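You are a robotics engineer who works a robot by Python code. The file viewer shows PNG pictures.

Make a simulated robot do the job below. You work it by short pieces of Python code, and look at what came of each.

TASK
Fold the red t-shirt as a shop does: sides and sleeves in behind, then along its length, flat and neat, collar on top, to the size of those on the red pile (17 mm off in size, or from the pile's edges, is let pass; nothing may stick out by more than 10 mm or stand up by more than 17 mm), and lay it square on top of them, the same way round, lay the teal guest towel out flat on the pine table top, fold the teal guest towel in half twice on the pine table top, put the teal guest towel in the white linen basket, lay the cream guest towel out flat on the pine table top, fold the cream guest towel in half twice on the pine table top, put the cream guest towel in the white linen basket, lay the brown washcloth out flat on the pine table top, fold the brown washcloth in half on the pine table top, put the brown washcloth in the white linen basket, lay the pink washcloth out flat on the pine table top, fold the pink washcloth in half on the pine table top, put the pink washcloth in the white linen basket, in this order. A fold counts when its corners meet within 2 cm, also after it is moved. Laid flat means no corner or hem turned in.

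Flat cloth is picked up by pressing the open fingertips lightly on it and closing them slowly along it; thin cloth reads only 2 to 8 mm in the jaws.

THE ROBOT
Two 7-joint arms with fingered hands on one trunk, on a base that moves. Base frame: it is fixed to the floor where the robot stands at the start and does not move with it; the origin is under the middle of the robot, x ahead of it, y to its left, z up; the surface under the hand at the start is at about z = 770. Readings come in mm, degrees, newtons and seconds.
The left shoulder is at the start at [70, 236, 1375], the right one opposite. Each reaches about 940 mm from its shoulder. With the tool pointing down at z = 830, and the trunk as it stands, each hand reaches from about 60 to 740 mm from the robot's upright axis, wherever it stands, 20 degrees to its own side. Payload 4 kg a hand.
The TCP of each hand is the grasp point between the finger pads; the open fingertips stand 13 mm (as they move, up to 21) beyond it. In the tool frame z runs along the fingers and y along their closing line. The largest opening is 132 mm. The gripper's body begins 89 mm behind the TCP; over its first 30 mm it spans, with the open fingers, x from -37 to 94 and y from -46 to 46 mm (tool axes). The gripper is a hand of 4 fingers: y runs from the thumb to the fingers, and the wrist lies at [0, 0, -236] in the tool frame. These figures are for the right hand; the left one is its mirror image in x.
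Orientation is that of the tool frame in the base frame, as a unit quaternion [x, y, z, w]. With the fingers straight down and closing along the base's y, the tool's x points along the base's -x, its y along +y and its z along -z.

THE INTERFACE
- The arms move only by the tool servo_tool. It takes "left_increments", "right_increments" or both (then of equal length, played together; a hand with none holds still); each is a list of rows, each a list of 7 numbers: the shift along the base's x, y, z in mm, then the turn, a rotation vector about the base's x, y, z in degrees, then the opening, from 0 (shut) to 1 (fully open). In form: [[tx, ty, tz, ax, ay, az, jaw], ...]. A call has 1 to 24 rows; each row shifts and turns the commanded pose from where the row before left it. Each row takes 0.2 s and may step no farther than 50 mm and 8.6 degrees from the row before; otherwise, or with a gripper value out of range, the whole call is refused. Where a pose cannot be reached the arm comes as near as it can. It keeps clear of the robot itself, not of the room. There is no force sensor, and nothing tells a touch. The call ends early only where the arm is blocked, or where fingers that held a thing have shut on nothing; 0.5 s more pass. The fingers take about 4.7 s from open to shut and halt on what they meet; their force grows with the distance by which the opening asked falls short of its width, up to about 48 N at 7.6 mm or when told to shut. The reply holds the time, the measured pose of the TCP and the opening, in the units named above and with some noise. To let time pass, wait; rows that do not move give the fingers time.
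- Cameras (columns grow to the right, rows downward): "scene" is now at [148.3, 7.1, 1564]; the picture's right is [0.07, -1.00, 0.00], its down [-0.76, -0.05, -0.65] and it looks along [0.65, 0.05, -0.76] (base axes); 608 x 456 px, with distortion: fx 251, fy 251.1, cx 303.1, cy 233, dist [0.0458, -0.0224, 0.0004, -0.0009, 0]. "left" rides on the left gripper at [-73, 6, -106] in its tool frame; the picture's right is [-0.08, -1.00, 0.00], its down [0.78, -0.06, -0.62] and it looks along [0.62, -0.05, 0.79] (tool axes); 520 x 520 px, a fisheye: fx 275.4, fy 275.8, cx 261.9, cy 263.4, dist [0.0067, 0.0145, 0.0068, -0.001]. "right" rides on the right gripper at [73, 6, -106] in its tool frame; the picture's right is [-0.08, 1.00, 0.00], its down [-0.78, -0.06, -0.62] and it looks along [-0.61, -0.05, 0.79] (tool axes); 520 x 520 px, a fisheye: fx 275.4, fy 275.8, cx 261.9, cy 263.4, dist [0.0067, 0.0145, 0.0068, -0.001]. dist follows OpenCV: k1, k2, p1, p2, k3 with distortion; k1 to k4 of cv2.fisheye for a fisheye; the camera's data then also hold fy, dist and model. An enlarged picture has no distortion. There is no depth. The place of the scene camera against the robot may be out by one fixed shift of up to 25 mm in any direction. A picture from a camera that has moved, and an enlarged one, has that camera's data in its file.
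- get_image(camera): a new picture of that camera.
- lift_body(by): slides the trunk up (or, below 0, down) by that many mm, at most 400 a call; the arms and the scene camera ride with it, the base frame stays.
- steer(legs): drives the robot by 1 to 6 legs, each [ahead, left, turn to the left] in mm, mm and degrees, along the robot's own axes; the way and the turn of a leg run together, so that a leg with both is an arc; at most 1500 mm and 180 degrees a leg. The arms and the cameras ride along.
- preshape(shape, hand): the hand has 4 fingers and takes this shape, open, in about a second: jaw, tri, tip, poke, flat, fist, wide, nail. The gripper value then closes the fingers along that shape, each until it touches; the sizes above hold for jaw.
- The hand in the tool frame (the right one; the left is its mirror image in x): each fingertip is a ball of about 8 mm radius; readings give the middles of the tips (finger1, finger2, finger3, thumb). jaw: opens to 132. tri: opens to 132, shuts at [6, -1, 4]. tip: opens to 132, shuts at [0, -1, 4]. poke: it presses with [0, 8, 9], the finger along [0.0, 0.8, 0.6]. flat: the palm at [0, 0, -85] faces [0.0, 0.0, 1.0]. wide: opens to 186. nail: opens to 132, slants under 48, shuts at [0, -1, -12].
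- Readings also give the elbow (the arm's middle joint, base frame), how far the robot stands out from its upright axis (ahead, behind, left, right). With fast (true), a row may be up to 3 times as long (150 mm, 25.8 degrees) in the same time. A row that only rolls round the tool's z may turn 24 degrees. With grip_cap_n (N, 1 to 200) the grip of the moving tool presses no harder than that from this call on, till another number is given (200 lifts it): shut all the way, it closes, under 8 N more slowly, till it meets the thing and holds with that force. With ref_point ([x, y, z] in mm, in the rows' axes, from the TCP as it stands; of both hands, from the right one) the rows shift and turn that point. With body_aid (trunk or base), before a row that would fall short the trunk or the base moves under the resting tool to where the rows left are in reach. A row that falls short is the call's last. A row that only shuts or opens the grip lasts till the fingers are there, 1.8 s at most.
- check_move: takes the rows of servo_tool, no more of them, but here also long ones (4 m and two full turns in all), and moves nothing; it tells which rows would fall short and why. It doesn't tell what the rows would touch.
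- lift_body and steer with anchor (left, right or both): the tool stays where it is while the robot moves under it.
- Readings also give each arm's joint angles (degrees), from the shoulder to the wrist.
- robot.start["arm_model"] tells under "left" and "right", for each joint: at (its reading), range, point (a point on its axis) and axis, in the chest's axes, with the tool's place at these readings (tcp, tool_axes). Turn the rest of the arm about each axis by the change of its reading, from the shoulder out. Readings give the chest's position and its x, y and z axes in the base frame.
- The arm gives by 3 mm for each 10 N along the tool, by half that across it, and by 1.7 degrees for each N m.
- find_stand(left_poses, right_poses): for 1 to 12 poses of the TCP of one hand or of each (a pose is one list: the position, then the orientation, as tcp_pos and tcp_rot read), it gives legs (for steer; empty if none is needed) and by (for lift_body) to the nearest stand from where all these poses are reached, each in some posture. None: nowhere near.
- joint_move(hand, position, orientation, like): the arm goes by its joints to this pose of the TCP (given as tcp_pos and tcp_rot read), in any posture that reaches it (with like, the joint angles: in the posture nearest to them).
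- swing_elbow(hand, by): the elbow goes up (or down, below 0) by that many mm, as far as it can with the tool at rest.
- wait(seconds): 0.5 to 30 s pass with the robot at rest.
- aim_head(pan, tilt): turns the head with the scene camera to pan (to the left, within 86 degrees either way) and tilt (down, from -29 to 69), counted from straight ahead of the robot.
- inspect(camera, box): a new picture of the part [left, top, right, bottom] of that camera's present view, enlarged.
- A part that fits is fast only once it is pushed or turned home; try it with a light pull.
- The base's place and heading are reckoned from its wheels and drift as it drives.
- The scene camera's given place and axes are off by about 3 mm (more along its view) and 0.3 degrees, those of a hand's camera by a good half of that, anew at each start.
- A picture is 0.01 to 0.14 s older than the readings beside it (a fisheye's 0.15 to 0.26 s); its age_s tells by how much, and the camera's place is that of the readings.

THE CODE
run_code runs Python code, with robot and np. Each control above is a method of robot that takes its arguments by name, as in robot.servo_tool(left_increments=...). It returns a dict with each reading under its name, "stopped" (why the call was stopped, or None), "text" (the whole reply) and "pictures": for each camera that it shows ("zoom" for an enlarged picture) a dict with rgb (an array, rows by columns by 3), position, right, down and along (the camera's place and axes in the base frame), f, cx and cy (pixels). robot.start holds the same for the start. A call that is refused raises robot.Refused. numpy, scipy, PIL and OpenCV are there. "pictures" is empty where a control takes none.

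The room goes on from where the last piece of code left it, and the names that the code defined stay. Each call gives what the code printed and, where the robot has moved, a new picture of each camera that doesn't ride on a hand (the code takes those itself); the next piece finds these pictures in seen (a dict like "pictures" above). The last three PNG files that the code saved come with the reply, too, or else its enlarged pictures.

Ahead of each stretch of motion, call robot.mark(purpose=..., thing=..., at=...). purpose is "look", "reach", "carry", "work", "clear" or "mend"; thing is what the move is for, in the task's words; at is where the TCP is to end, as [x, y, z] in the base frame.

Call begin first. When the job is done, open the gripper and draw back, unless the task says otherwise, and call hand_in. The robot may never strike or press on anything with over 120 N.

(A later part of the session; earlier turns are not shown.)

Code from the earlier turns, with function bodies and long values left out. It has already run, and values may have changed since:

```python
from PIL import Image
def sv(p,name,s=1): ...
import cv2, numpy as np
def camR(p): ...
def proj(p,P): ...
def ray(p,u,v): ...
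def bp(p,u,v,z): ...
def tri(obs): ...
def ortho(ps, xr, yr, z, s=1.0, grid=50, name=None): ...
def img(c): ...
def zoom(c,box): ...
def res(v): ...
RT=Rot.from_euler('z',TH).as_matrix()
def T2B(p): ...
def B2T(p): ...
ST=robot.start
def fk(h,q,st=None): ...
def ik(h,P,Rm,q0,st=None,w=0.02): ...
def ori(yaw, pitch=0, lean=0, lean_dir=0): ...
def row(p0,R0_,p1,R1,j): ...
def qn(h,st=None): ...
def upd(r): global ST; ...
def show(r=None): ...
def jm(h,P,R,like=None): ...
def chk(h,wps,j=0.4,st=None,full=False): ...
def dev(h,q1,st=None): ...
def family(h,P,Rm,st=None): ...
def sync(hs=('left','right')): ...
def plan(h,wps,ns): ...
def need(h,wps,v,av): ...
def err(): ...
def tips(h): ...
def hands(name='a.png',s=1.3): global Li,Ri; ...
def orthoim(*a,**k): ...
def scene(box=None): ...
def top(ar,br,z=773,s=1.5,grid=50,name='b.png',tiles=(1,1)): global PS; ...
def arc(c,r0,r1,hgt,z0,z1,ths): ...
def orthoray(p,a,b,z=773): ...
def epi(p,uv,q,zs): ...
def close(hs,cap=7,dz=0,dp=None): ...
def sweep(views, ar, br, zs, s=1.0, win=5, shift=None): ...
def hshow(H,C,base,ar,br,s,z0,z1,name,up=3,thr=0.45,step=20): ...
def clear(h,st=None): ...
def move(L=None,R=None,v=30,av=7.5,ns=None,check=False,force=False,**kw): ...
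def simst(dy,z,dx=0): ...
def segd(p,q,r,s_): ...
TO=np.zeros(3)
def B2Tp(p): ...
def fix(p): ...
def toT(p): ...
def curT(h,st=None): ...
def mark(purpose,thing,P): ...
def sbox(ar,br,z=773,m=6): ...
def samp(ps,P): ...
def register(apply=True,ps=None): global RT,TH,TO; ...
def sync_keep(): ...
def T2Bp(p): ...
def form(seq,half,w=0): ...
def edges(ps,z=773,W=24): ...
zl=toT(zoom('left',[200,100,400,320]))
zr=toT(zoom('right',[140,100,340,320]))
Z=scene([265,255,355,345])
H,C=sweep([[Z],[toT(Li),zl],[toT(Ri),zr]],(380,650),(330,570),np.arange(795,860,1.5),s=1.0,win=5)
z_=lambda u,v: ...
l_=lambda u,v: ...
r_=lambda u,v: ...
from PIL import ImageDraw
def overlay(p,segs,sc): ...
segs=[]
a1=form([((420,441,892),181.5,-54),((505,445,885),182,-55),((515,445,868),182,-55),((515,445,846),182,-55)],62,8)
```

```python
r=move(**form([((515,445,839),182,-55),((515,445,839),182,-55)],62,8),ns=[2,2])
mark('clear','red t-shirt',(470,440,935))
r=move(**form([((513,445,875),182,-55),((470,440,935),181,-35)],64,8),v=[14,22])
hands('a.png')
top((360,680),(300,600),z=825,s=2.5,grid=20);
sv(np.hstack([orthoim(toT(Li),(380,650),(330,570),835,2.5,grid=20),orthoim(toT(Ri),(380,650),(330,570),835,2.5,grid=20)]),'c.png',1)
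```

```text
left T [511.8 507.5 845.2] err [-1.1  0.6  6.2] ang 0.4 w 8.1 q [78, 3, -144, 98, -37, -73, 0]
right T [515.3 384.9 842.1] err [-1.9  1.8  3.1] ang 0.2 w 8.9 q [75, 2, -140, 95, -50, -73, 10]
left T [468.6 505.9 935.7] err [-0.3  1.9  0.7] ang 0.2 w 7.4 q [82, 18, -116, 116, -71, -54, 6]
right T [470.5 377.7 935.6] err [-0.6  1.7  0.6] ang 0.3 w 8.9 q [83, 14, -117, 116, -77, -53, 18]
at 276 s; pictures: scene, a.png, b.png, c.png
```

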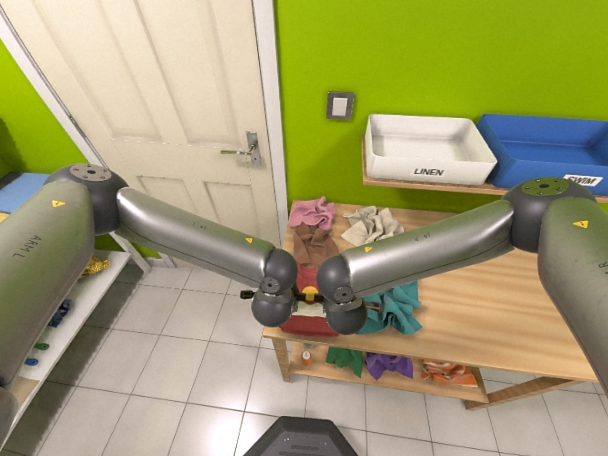

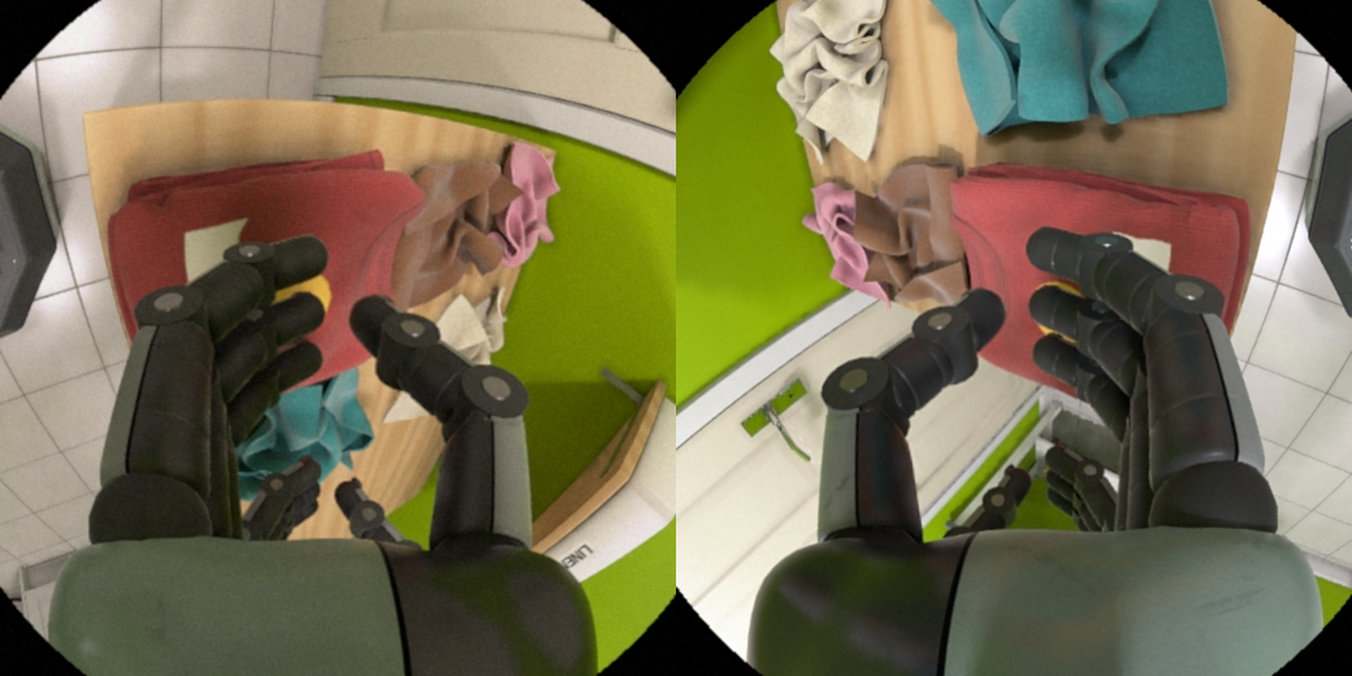

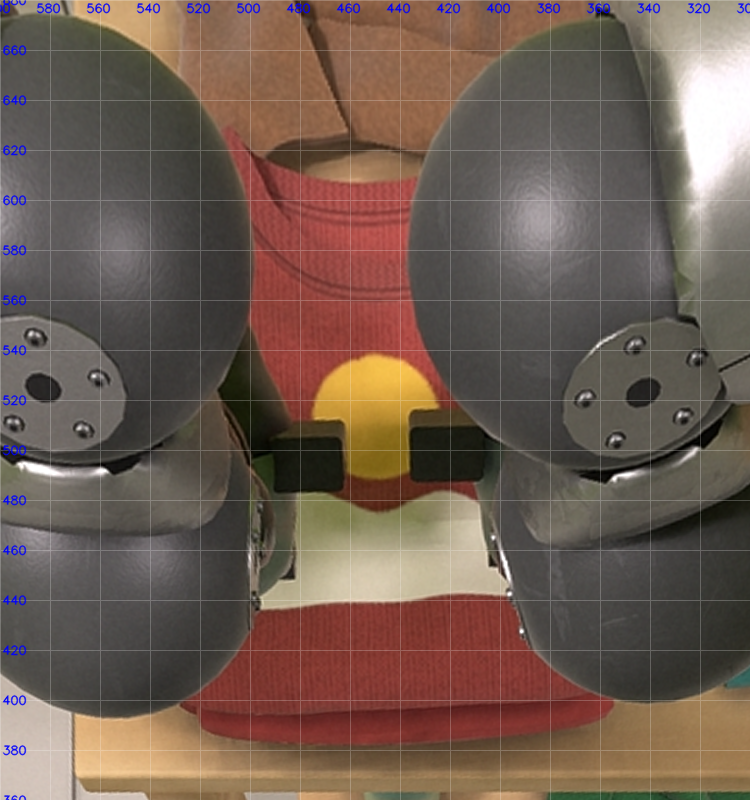

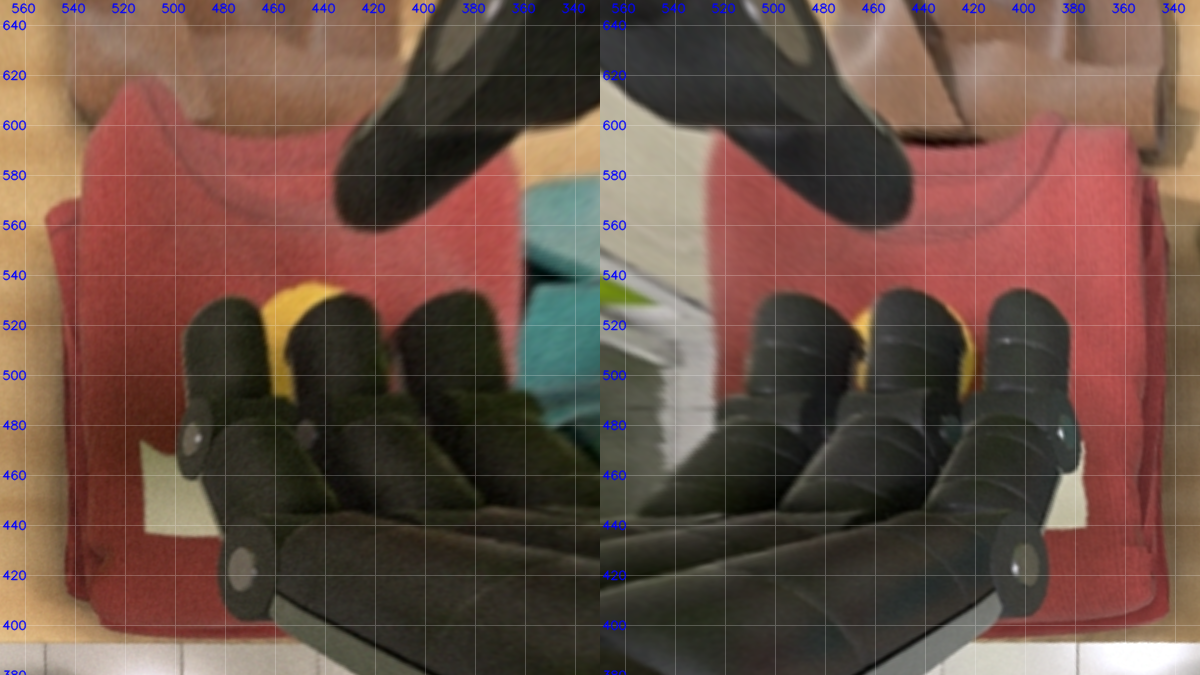

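```python
print({k:v for k,v in ST.items() if k not in('pictures','text')})
print(B2Tp(np.array([12.8,423.7,0])),np.degrees(np.arctan2(RT[1,0],RT[0,0])),TO)
print(robot.start['arm_model']['left'])
```

```text
{'stopped': None, 'time': 276.4, 'left_tcp_pos': [501.8, 477.2, 935.7], 'left_tcp_rot': [-0.657, 0.691, -0.219, 0.207], 'left_grip_width': 7.4, 'left_shape': 'jaw', 'left_fingertips': [[-23.2, 13.1, 5.7], [0.1, 11.9, 6.2], [22.1, 11.5, 5.7], [-0.4, -14.0, 4.5]], 'left_joint angles': [82.3, 18.4, -115.5, 116.4, -71.1, -53.8, 5.9], 'left_elbow': [421.0, 733.0, 1316.1], 'right_tcp_pos': [494.7, 349.2, 935.6], 'right_tcp_rot': [-0.657, 0.69, -0.218, 0.208], 'right_grip_width': 8.9, 'right_shape': 'jaw', 'right_fingertips': [[23.5, 12.9, 6.3], [-0.1, 11.3, 5.6], [-22.0, 12.1, 5.5], [-0.5, -14.2, 2.9]], 'right_joint angles': [82.9, 14.5, -116.7, 115.8, -77.4, -52.6, 17.8], 'right_elbow': [418.9, 119.8, 1318.9], "left joints allow a turn about the tool's z of": [120.0, -180.0], "right joints allow a turn about the tool's z of": [160.0, -200.0], 'trunk travel left (down, up)': [-855.0, 85.0], 'robot x, y, heading': [12.8, 423.7, -0.9], 'stands out': [520.0, 290.0, 390.0, 370.0], 'chest position': [18.7, 419.6, 1374.8], 'chest axes': [[0.9999, -0.0116, -0.0036], [0.0116, 0.9999, -0.0001], [0.0036, 0.0001, 1.0]], 'head pan, tilt': [4.0, 49.1]}
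[-15.4 418.2   0. ] -4.02464138976961 [-1.1  5.4  0. ]
{'at': [-8.43, 146.09, 54.35, 117.65, -81.12, 63.59, -112.62], 'range': [[-66.0, 170.0], [-23.0, 147.0], [-147.0, 147.0], [2.0, 144.0], [-84.0, 84.0], [-115.0, 115.0], [-172.0, 172.0]], 'point': [[66.2, 161.8, 0.5], [66.2, 235.0, 0.5], [78.6, 293.1, 86.2], [127.8, 407.5, 297.4], [284.2, 173.3, 309.2], [349.2, 200.4, 274.5], [349.6, 200.0, 219.5]], 'axis': [[0.0, -1.0, -0.0004], [0.9896, 0.0001, -0.1438], [-0.1193, -0.5576, -0.8215], [0.7574, 0.4839, -0.4384], [-0.4036, -0.1809, -0.8969], [-0.3903, 0.9207, -0.0101], [-0.0066, 0.0081, 0.9999]], 'slides': [False, False, False, False, False, False, False], 'tcp': [350.7, 198.5, 38.1], 'tool_axes': [[-1.0, -0.0062, -0.0065], [-0.0062, 0.9999, -0.0082], [0.0066, -0.0081, -0.9999]]}
at 276 s; pictures: none, as the robot has not moved
```

```python
mark('reach','teal guest towel',(480,200,960))
r=move(**form([((480,418,965),183,-12)],215,34),v=30)
top((360,680),(300,600),z=825,s=2.5,grid=20);
S1=list(PS)
Zs1=scene([265,255,355,345]); sv(Zs1,'c.png',1.6)
Zt1=scene([335,255,435,345])
hands('a.png');Li1,Ri1=toT(Li),toT(Ri)
```

```text
left T [468.7 633.8 966. ] err [-0.   1.1  1. ] ang 0.3 w 31.4 q [91, 42, -111, 115, -67, -19, -20]
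right T [490.3 204.  965.7] err [-0.9  0.7  0.7] ang 0.3 w 31.8 q [98, 48, -120, 117, -61, -18, -25]
at 278 s; pictures: scene, b.png, c.png, a.png
```

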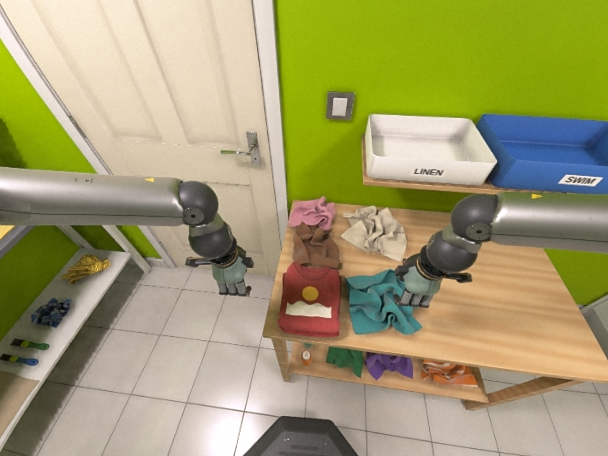

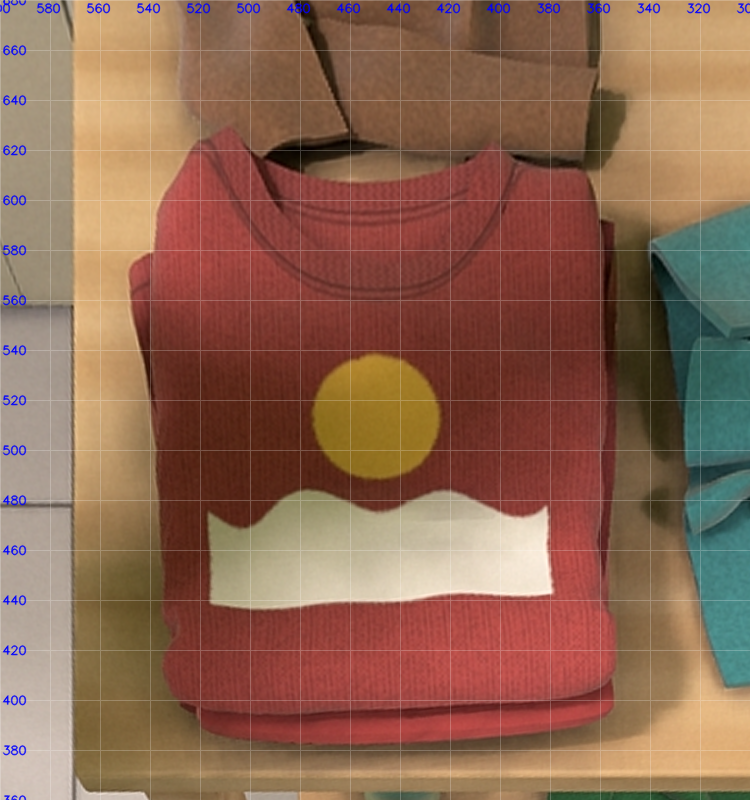

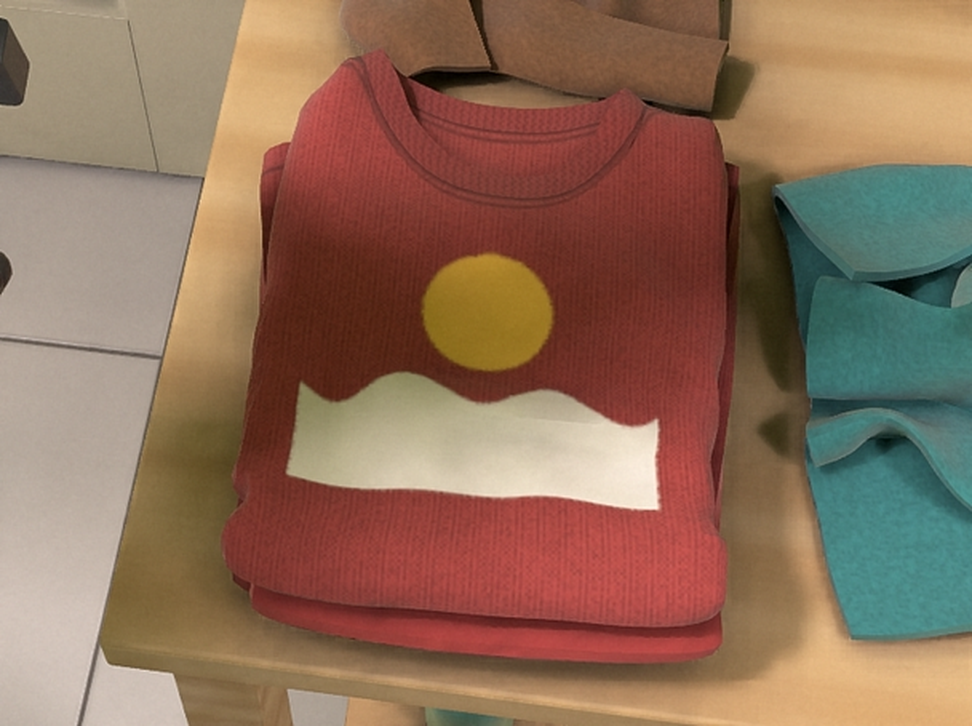

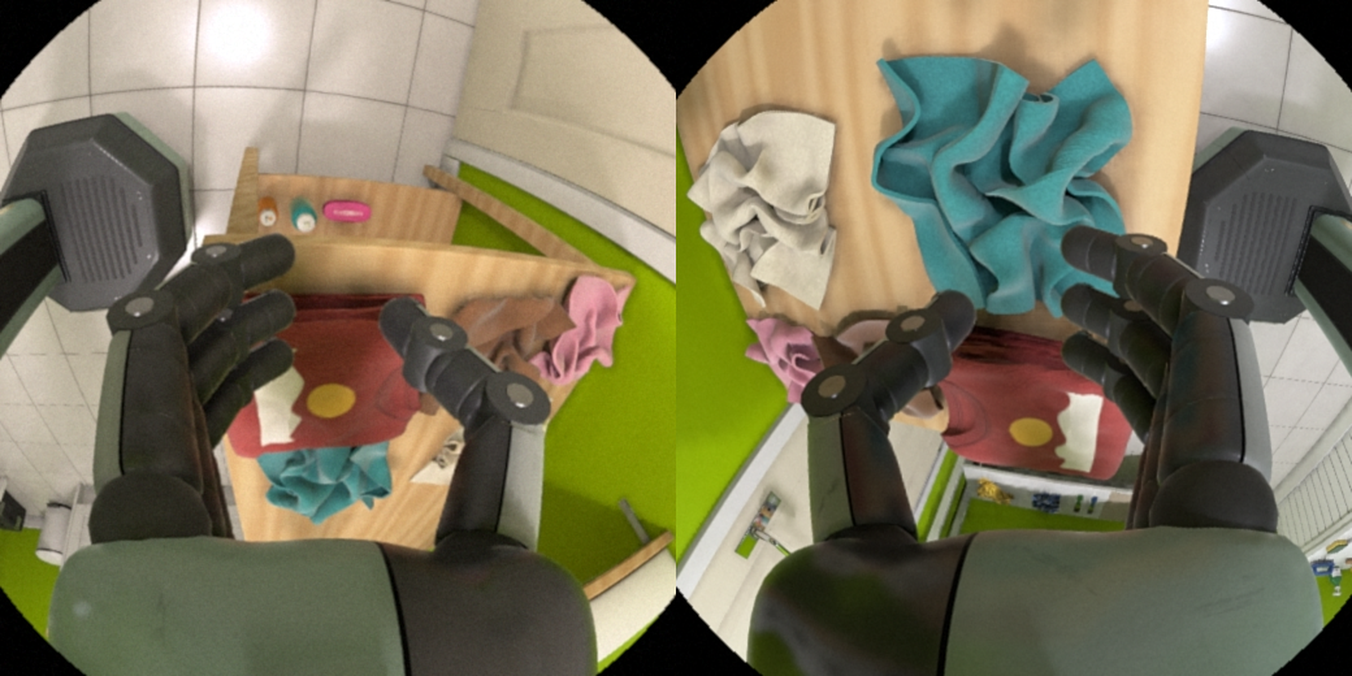

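```python
zl=toT(zoom('left',[165,205,345,385])); zr=toT(zoom('right',[185,225,365,405]))
sv(np.hstack([zl['rgb'],zr['rgb']]),'a.png',1.4)
Z=Zs1
H,C=sweep([[Z],[zl],[zr]],(380,650),(330,570),np.arange(800,860,1.0),s=1.0,win=4)
hshow(H,C,[Z],(380,650),(330,570),1.0,805,855,'b.png',up=3,thr=0.4)
Zth=toT(zoom('right',[130,20,380,270])); sv(Zth,'c.png',1.8)
```

```text
at 278 s; pictures: a.png, b.png, c.png
```

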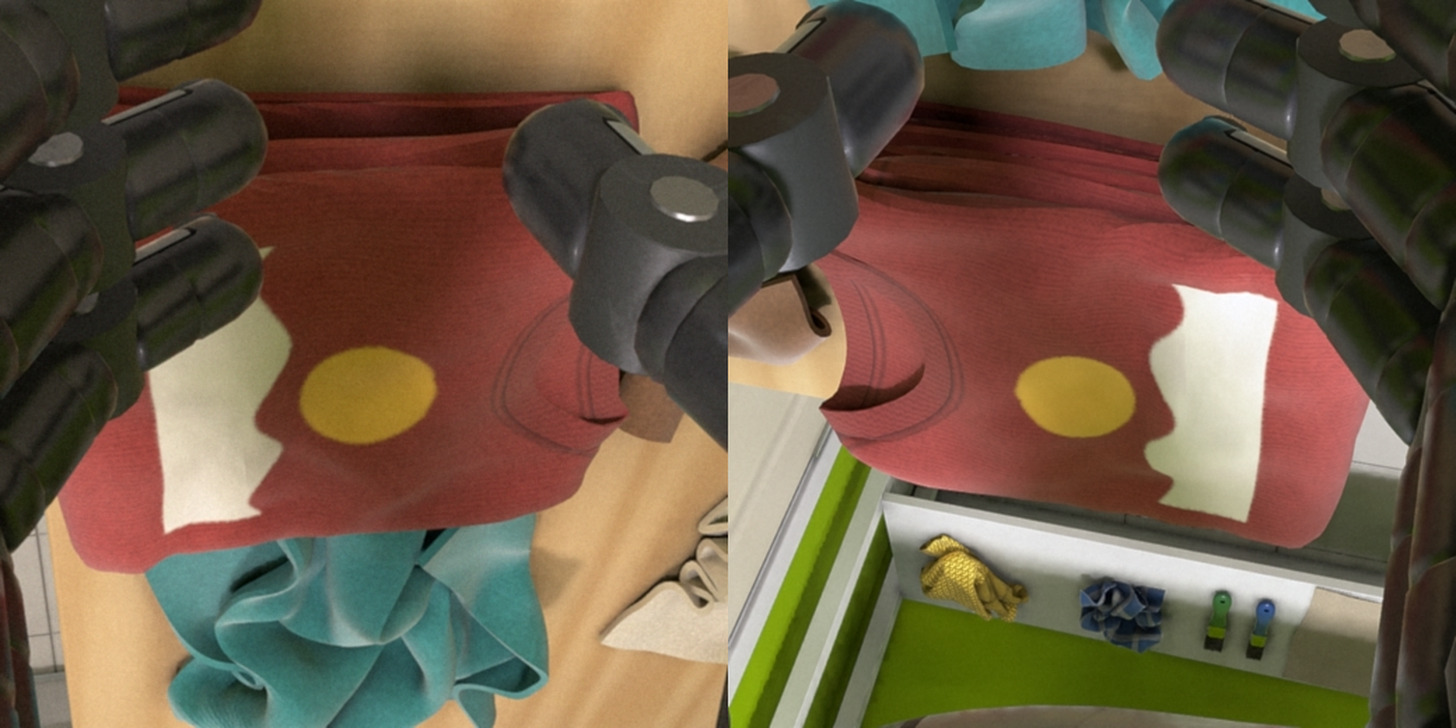

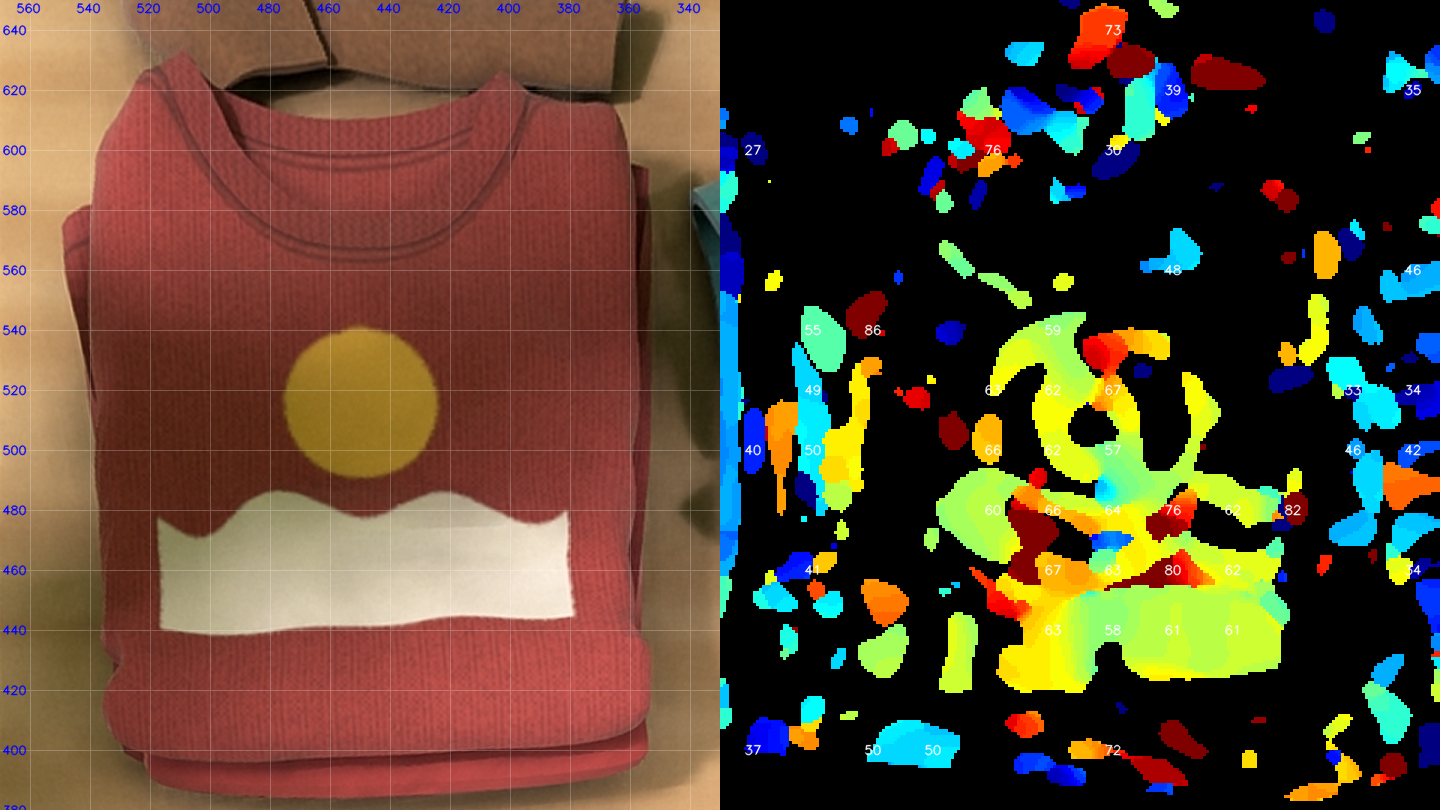

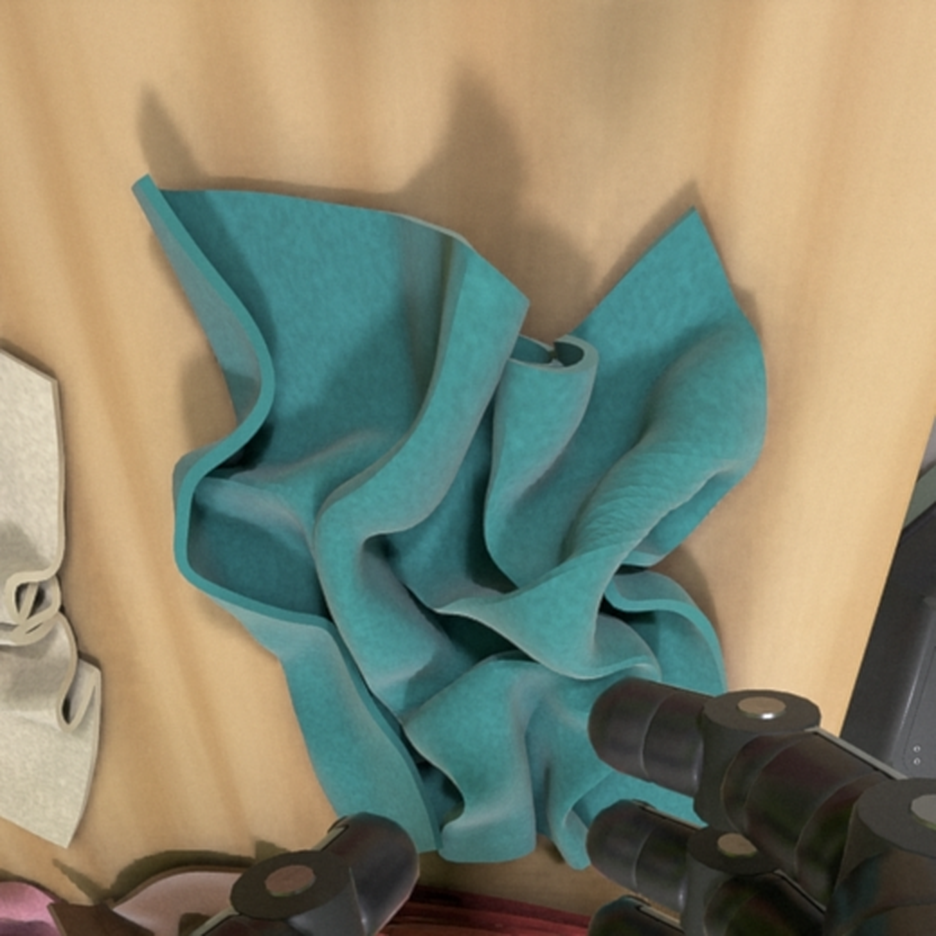

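```python
print('print nearL',tri([z_(286,474),r_(1245,522)]))
print('print farL',tri([z_(300,380),l_(274,247),r_(1160,504)]))
print('print nearR',tri([z_(659,509),l_(165,532),r_(1277,301)]))
print('print farR',tri([z_(658,419),l_(262,514),r_(1173,285)]))
print('collar L',tri([z_(384,50),r_(820,408)]))
print('collar R',tri([z_(627,88),l_(627,416)]))
def drive(a,b,hd=0,**kw):
    x,y,h=ST['robot x, y, heading'];P=T2Bp(np.array([a,b,0.]));d=P[:2]-[x,y]
    th=np.degrees(np.arctan2(RT[1,0],RT[0,0]))+hd-h
    # way and turn run together: express the chord along the mean heading
    m=np.radians(h+th/2);leg=[float(d@[np.cos(m),np.sin(m)]),float(d@[-np.sin(m),np.cos(m)]),float(th)]
    r=upd(robot.steer(legs=[leg],**kw));sync_keep()
    print('leg',np.round(leg,1),'stopped',r['stopped'],'now',robT());return r
def robT():
    x,y,h=ST['robot x, y, heading'];P=B2Tp(np.array([x,y,0.]));return np.array([P[0],P[1],h-np.degrees(np.arctan2(RT[1,0],RT[0,0]))])
mark('reach','teal guest towel',(480,-100,965))
drive(10,130,0)
upd(robot.aim_head(pan=0,tilt=52))
v=register(False)
top((380,1020),(-250,600),z=773,s=1.3,grid=50,tiles=(1,2));
```

```text
print nearL (array([434.2, 514.6, 833.6]), array([0.7, 0.7]))
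print farL (array([472.1, 514.6, 833.3]), array([1.5, 2.9, 2.6]))
print nearR (array([439.5, 378.1, 834. ]), array([1.6, 2. , 1.7]))
print farR (array([475.2, 380.3, 831.4]), array([1.6, 2.8, 2.2]))
collar L (array([631.7, 507.5, 818.9]), array([1.2, 1.2]))
collar R (array([629.8, 402.3, 816.7]), array([1.2, 1.2]))
leg [  17.6 -288.8   -3.1] stopped None now [ 16.4 123.3   0.8]
edges {'R': 30, 'L': 3, 'F': 73} da,db,mrad,dw [-0.8 -1.1  7.4  1.4] mad 0.33
at 282 s; pictures: scene, b.png
```

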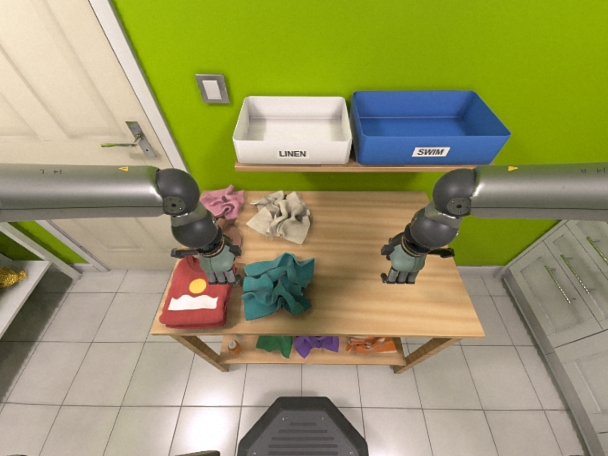

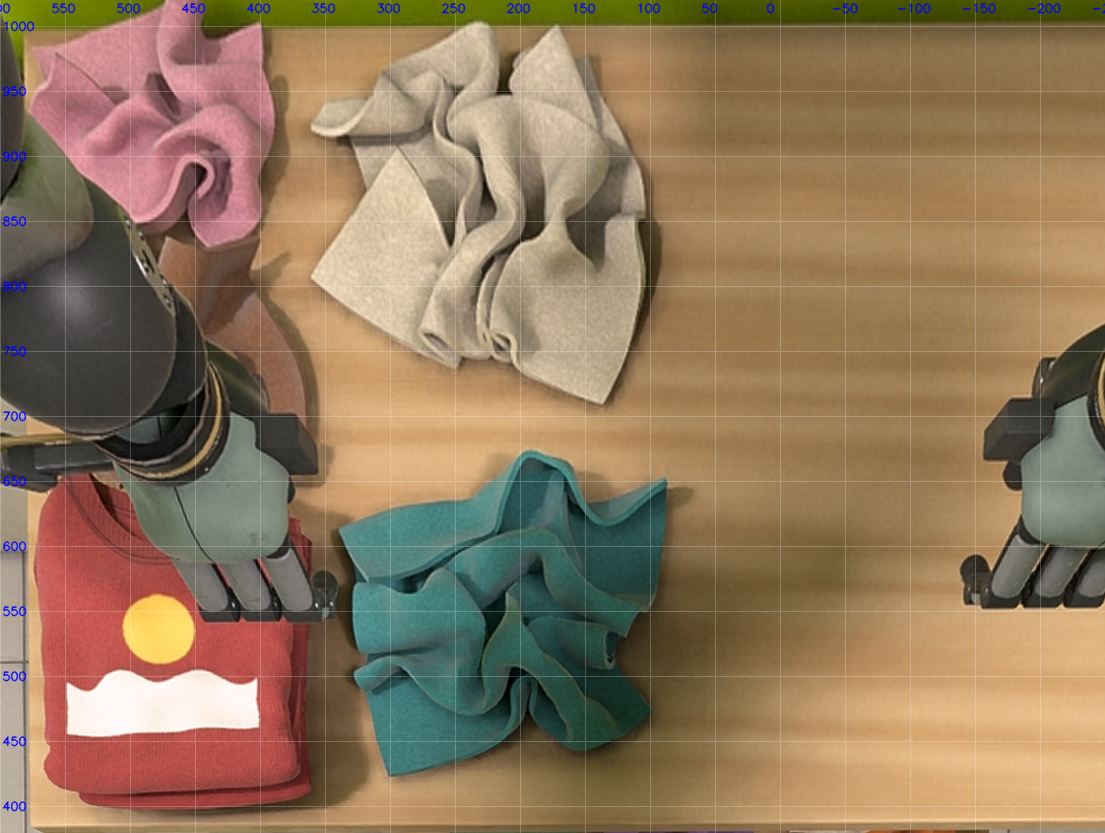

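```python
v=register(True)
Zt=scene(sbox((410,690),(70,350),790)); sv(Zt,'a.png',1.9);print(Zt['rgb'].shape)
Li=img('left');Ri=img('right')
L2,R2=toT(Li),toT(Ri)
def zoomT(cam,P,half):
    p=toT(img(cam));uv=proj(p,np.array(P,float));return toT(zoom(cam,[max(0,uv[0]-half),max(0,uv[1]-half),min(520,uv[0]+half),min(520,uv[1]+half)]))
zl=zoomT('left',(550,215,790),100);zr=zoomT('right',(550,215,790),80)
sv(np.hstack([zl['rgb'],zr['rgb']]),'b.png',1.4)
```

```text
edges {'R': 30, 'L': 3, 'F': 73} da,db,mrad,dw [-0.8 -1.2  7.1  1.3] mad 0.33
(454, 608, 3)
at 282 s; pictures: a.png, b.png
```

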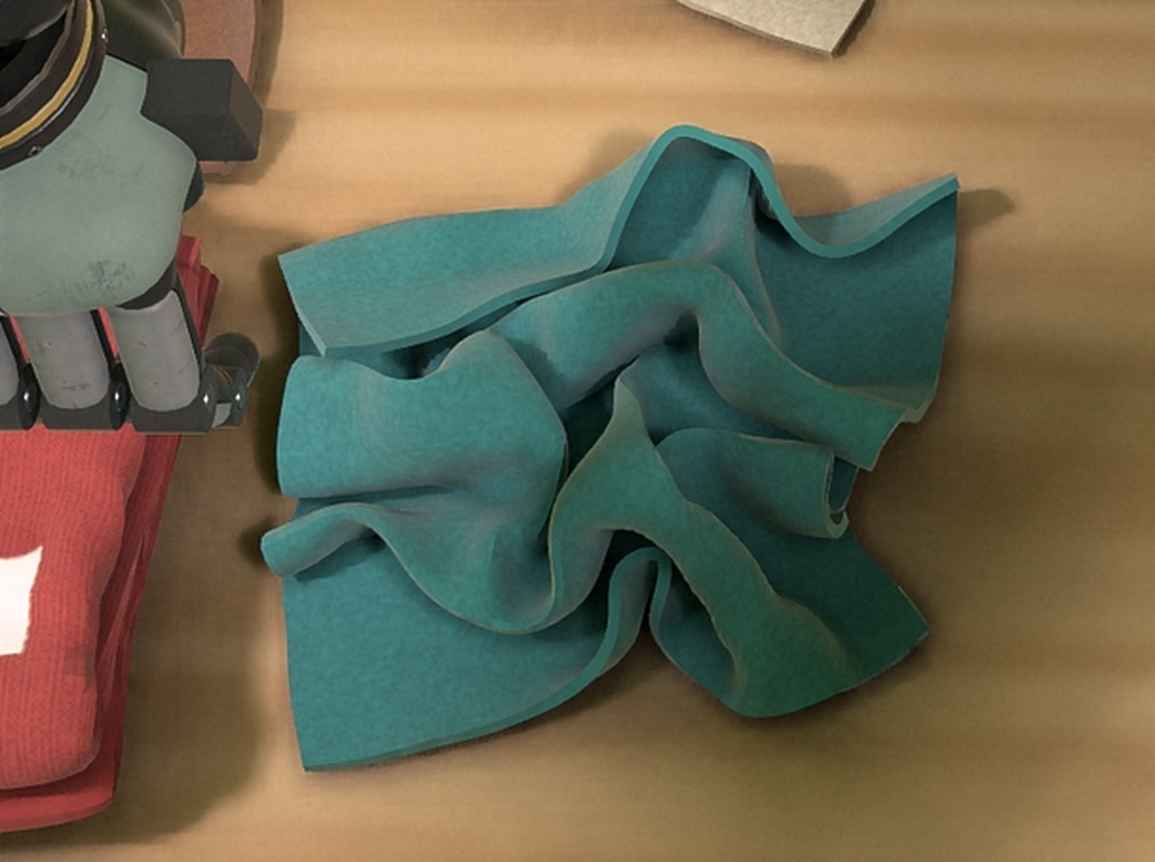

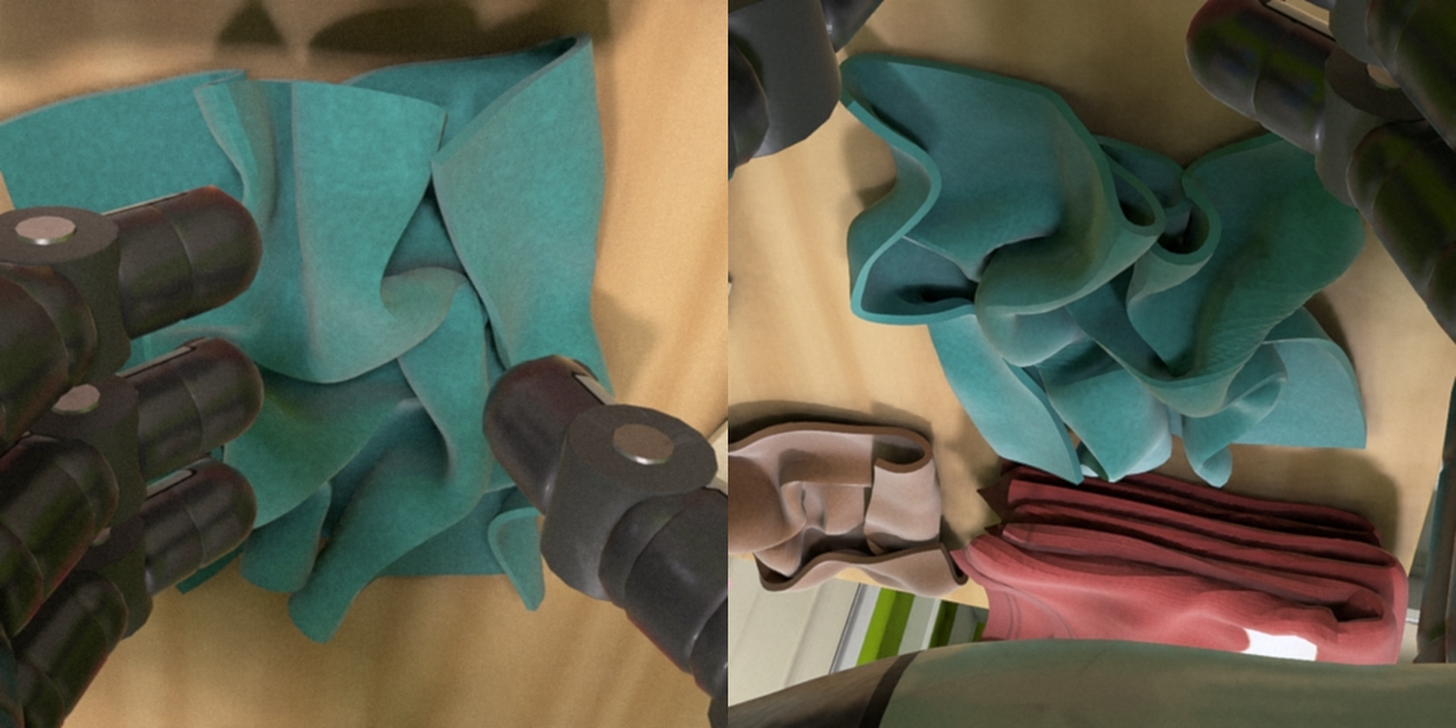

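```python
s_=lambda u,v:(Zt,u/1.9,v/1.9); t_=lambda u,v:(Zth,u/1.8,v/1.8)
print('FR corner',tri([s_(957,181),l_(533,609),r_(845,103)]),tri([s_(957,181),t_(142,181)]))
print('flap dip',tri([s_(830,252),t_(266,380)]),tri([s_(830,252),r_(935,180)]))
print('FR base',bp(*r_(850,60),776),bp(*l_(500,572),776))
print('NR',tri([s_(928,630),l_(181,590)]),tri([s_(928,630),t_(694,208)]))
for p in [(928,630),(895,585),(852,535),(860,688),(760,716),(307,768)]: print(p,bp(*s_(*p),777))
sv(np.hstack([orthoim(Zt,(420,680),(60,260),777,3,grid=20),orthoim(Zth,(420,680),(60,260),777,3,grid=20)]),'a.png',1)
```

```text
FR corner (array([635.5,  88.2, 798.5]), array([1.1, 2.9, 2.3])) (array([613.6,  90.9, 829.3]), array([1.6, 1.6]))
flap dip (array([591.4, 134.2, 820.7]), array([1., 1.])) (array([609.4, 135.5, 788. ]), array([1.1, 1.1]))
FR base [639.1  85.1 776. ] [628.5  89.8 776. ]
NR (array([473. , 101.1, 778.2]), array([0.8, 0.8])) (array([469.5,  99.9, 785.9]), array([1.8, 1.8]))
(928, 630) [472.6 101.4 777. ]
(895, 585) [488.2 112.3 777. ]
(852, 535) [506.  126.9 777. ]
(860, 688) [452.8 124.  777. ]
(760, 716) [443.2 156.5 777. ]
(307, 768) [425.3 301.5 777. ]
at 282 s; pictures: a.png
```

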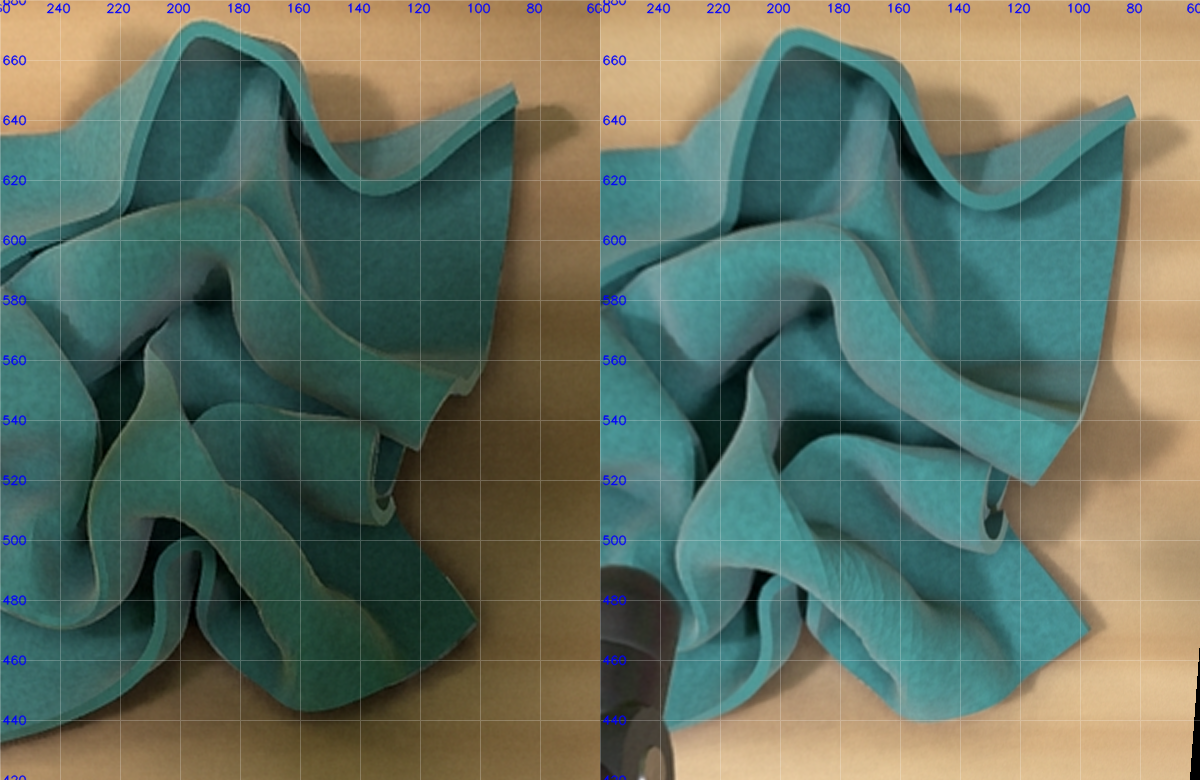

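```python
def hd(y): return np.array([np.cos(np.radians(y)),np.sin(np.radians(y)),0.])
cNR=np.array([473,101,0.]);gR=cNR+22*hd(38)+15*hd(128);gL=np.array([630,103,0.])
print(gR,gL)
mark('reach','teal guest towel',gL+[0,0,790])
Lw=[((600,220,925),ori(195,-4),34),(gL+[0,0,850],ori(210,0),34)]
Rw=[((470,20,915),ori(155,-4),34),(gR+[0,0,845],ori(128,0),34)]
move(L=Lw,R=Rw,check=True)
move(L=Lw,R=Rw,v=[32,26])
hands('a.png')
sv(np.hstack([orthoim(toT(Li),(560,700),(30,170),785,4,grid=20),orthoim(toT(Ri),(420,560),(50,190),777,4,grid=20)]),'b.png',1)
```

```text
[481.1 126.4   0. ] [630. 103.   0.]
10 left hand would fall short: row 2 (row 2: the arm would meet the other arm; short by 13.0 mm and 1.0 degrees; another posture of the arm reaches the last pose; with body_aid the robot looks for a place from which the rows are in reach)
right hand would fall short: row 2 (row 2: the arm would meet the other arm; short by 12.0 mm and 3.0 degrees; another posture of the arm reaches the last pose; with body_aid the robot looks for a place from which the rows are in reach)
Traceback (most recent call last):
  File "code114", line 8, in <module>
    move(L=Lw,R=Rw,v=[32,26])
    ~~~~^^^^^^^^^^^^^^^^^^^^^
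  File "code63", line 17, in move
    if not ok and not force: raise RuntimeError(t)
                             ^^^^^^^^^^^^^^^^^^^^^
RuntimeError: left hand would fall short: row 2 (row 2: the arm would meet the other arm; short by 13.0 mm and 1.0 degrees; another posture of the arm reaches the last pose; with body_aid the robot looks for a place from which the rows are in reach)
right hand would fall short: row 2 (row 2: the arm would meet the other arm; short by 12.0 mm and 3.0 degrees; another posture of the arm reaches the last pose; with body_aid the robot looks for a place from which the rows are in reach)
at 282 s; pictures: scene
```

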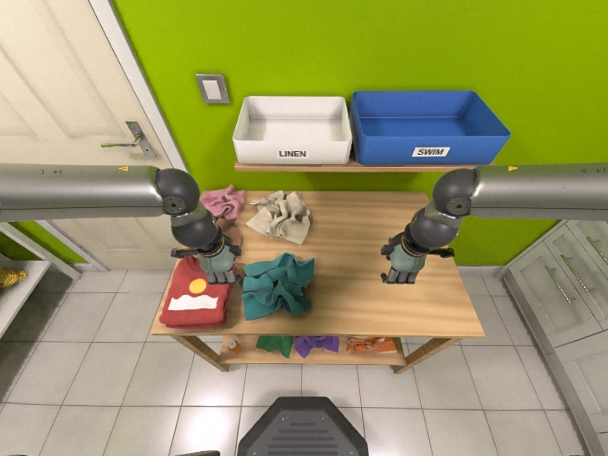

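```python
for nm,RL,RR,zl_,zr_ in [('L195',ori(195,0),ori(128,0),792,786),('L210 pitch8',ori(210,8),ori(128,0),792,786),('L200 pitch12',ori(200,12),ori(128,0),792,786),('L210 lean',ori(210,0,12,-60),ori(128,0),792,786),('R tilt',ori(210,0),ori(128,15),792,790)]:
    print(nm)
    move(L=[((600,220,925),ori(195,-4),34),(gL+[0,0,850],RL,34),(gL+[0,0,zl_],RL,34)],R=[((470,20,915),ori(155,-4),34),(gR+[0,0,845],RR,34),(gR+[0,0,zr_],RR,34)],check=True)
```

```text
L195
12 left hand would fall short: row 2, 3 (row 2: the arm would meet the other arm; short by 27.0 mm and 1.0 degrees; another posture of the arm reaches the last pose; with body_aid the robot looks for a place from which the rows are in reach)
right hand would fall short: row 2 (row 2: the arm would meet the other arm; short by 20.0 mm and 4.0 degrees; another posture of the arm reaches the last pose; with body_aid the robot looks for a place from which the rows are in reach)
L210 pitch8
12 left hand would fall short: row 2, 3 (row 2: the arm would meet the other arm; short by 28.0 mm and 4.0 degrees; the last pose is in reach with the trunk moved by -150.0 mm; with body_aid the robot looks for a place from which the rows are in reach)
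right hand would fall short: row 3 (row 3: the arm would meet the other arm; short by 50.0 mm and 0.0 degrees; another posture of the arm reaches the last pose; with body_aid the robot looks for a place from which the rows are in reach)
L200 pitch12
12 left hand would fall short: row 2, 3 (row 2: the arm would meet the other arm; short by 30.0 mm and 4.0 degrees; the last pose is in reach with the trunk moved by -50.0 mm; with body_aid the robot looks for a place from which the rows are in reach)
right hand would fall short: row 3 (row 3: the arm would meet the other arm; short by 50.0 mm and 0.0 degrees; another posture of the arm reaches the last pose; with body_aid the robot looks for a place from which the rows are in reach)
L210 lean
12 every row is in reach
R tilt
12 left hand would fall short: row 3 (row 3: joint 2, 3 at its end (1 is at the shoulder); short by 28.0 mm and 0.0 degrees; another posture of the arm reaches the last pose; with body_aid the robot looks for a place from which the rows are in reach)
at 282 s; pictures: scene
```

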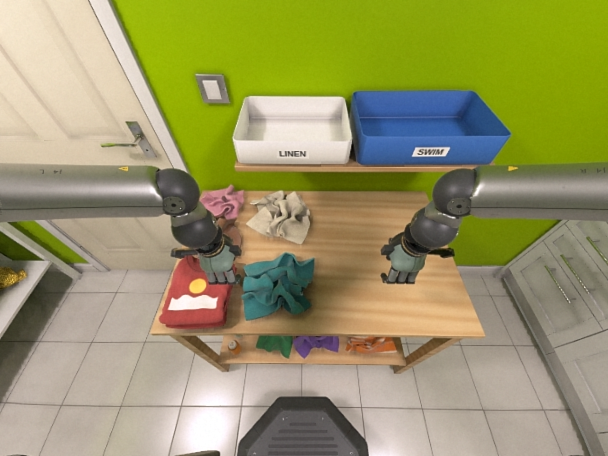

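```python
mark('reach','teal guest towel',gL+[0,0,793])
r=upd(robot.lift_body(by=-80));sync_keep();print(r['stopped'])
RL=ori(210,0,12,-60);RR=ori(128,-2)
Lw=[((585,220,895),ori(195,-4,6,-60),34),(gL+[-5,9,848],RL,34)]
Rw=[((475,20,880),ori(155,-4),34),(gR+[0,0,840],RR,34)]
move(L=Lw+[(gL+[0,0,793],RL,34)],R=Rw+[(gR+[0,0,786],RR,34)],check=True)
move(L=Lw,R=Rw,v=[32,26])
hands('a.png')
sv(np.hstack([orthoim(toT(Li),(560,700),(30,170),785,4,grid=20),orthoim(toT(Ri),(420,560),(50,190),777,4,grid=20)]),'b.png',1)
```

```text
None
12 every row is in reach
left T [625.8 112.2 847. ] err [ 0.8  0.2 -1. ] ang 0.2 w 31.8 q [80, 8, -101, 66, -63, -4, -3]
right T [482.1 126.9 839.5] err [ 1.   0.6 -0.5] ang 0.2 w 31.8 q [84, 9, -108, 92, -73, -9, 46]
at 286 s; pictures: scene, a.png, b.png
```

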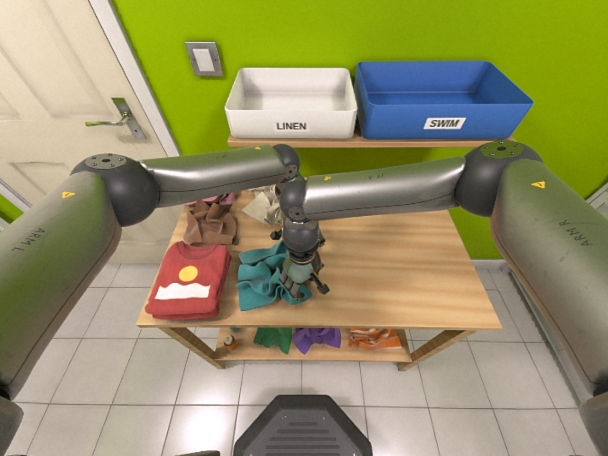

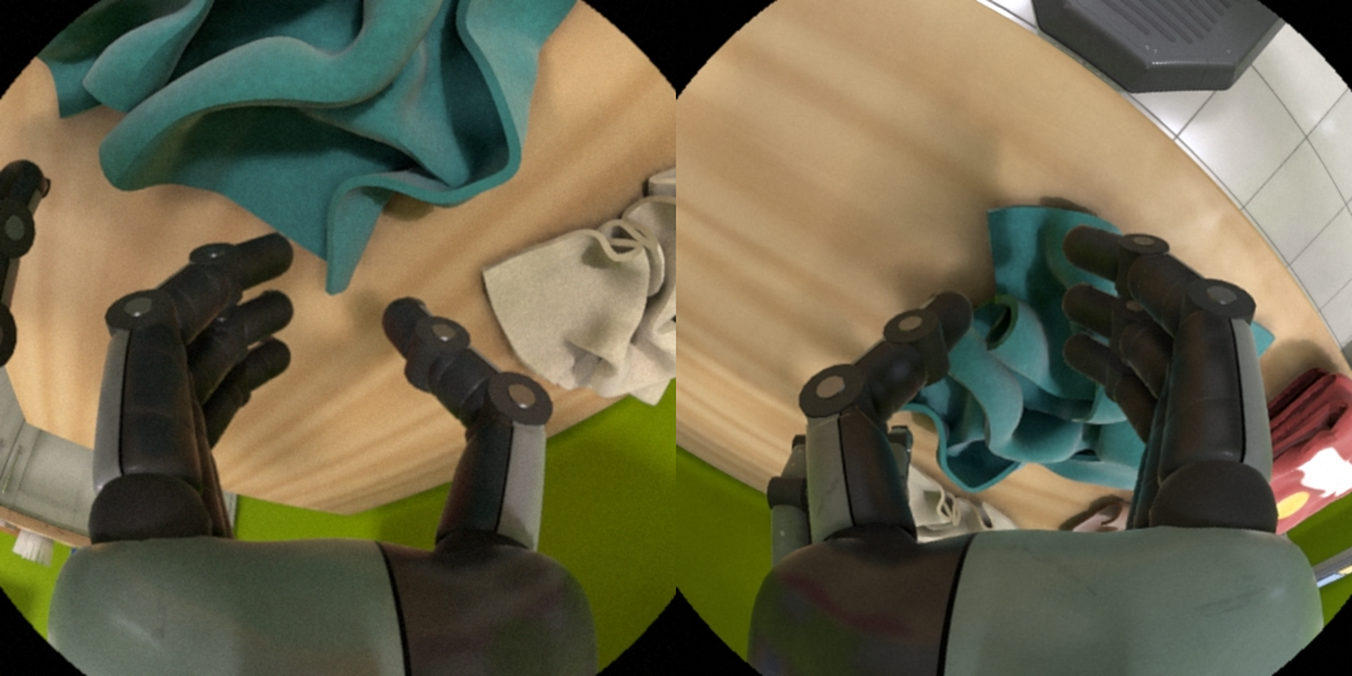

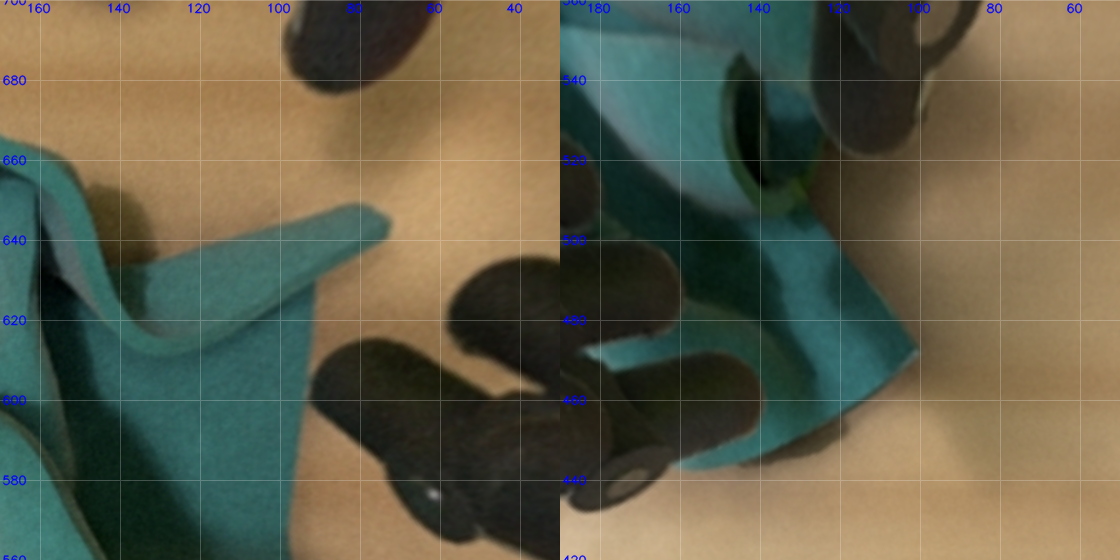

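```python
L3=toT(Li)
print('FR',tri([s_(957,181),(L3,334/1.3,291/1.3)]))
print('dip',tri([s_(830,252),(L3,340/1.3,187/1.3)]))
print('mid',tri([s_(893,222),(L3,333/1.3,232/1.3)]))
```

```text
FR (array([635.7,  88.9, 800.6]), array([1.9, 1.9]))
dip (array([609. , 134.7, 793. ]), array([1.4, 1.4]))
mid (array([620.4, 112.6, 793.1]), array([0., 0.]))
at 286 s; pictures: none, as the robot has not moved
```

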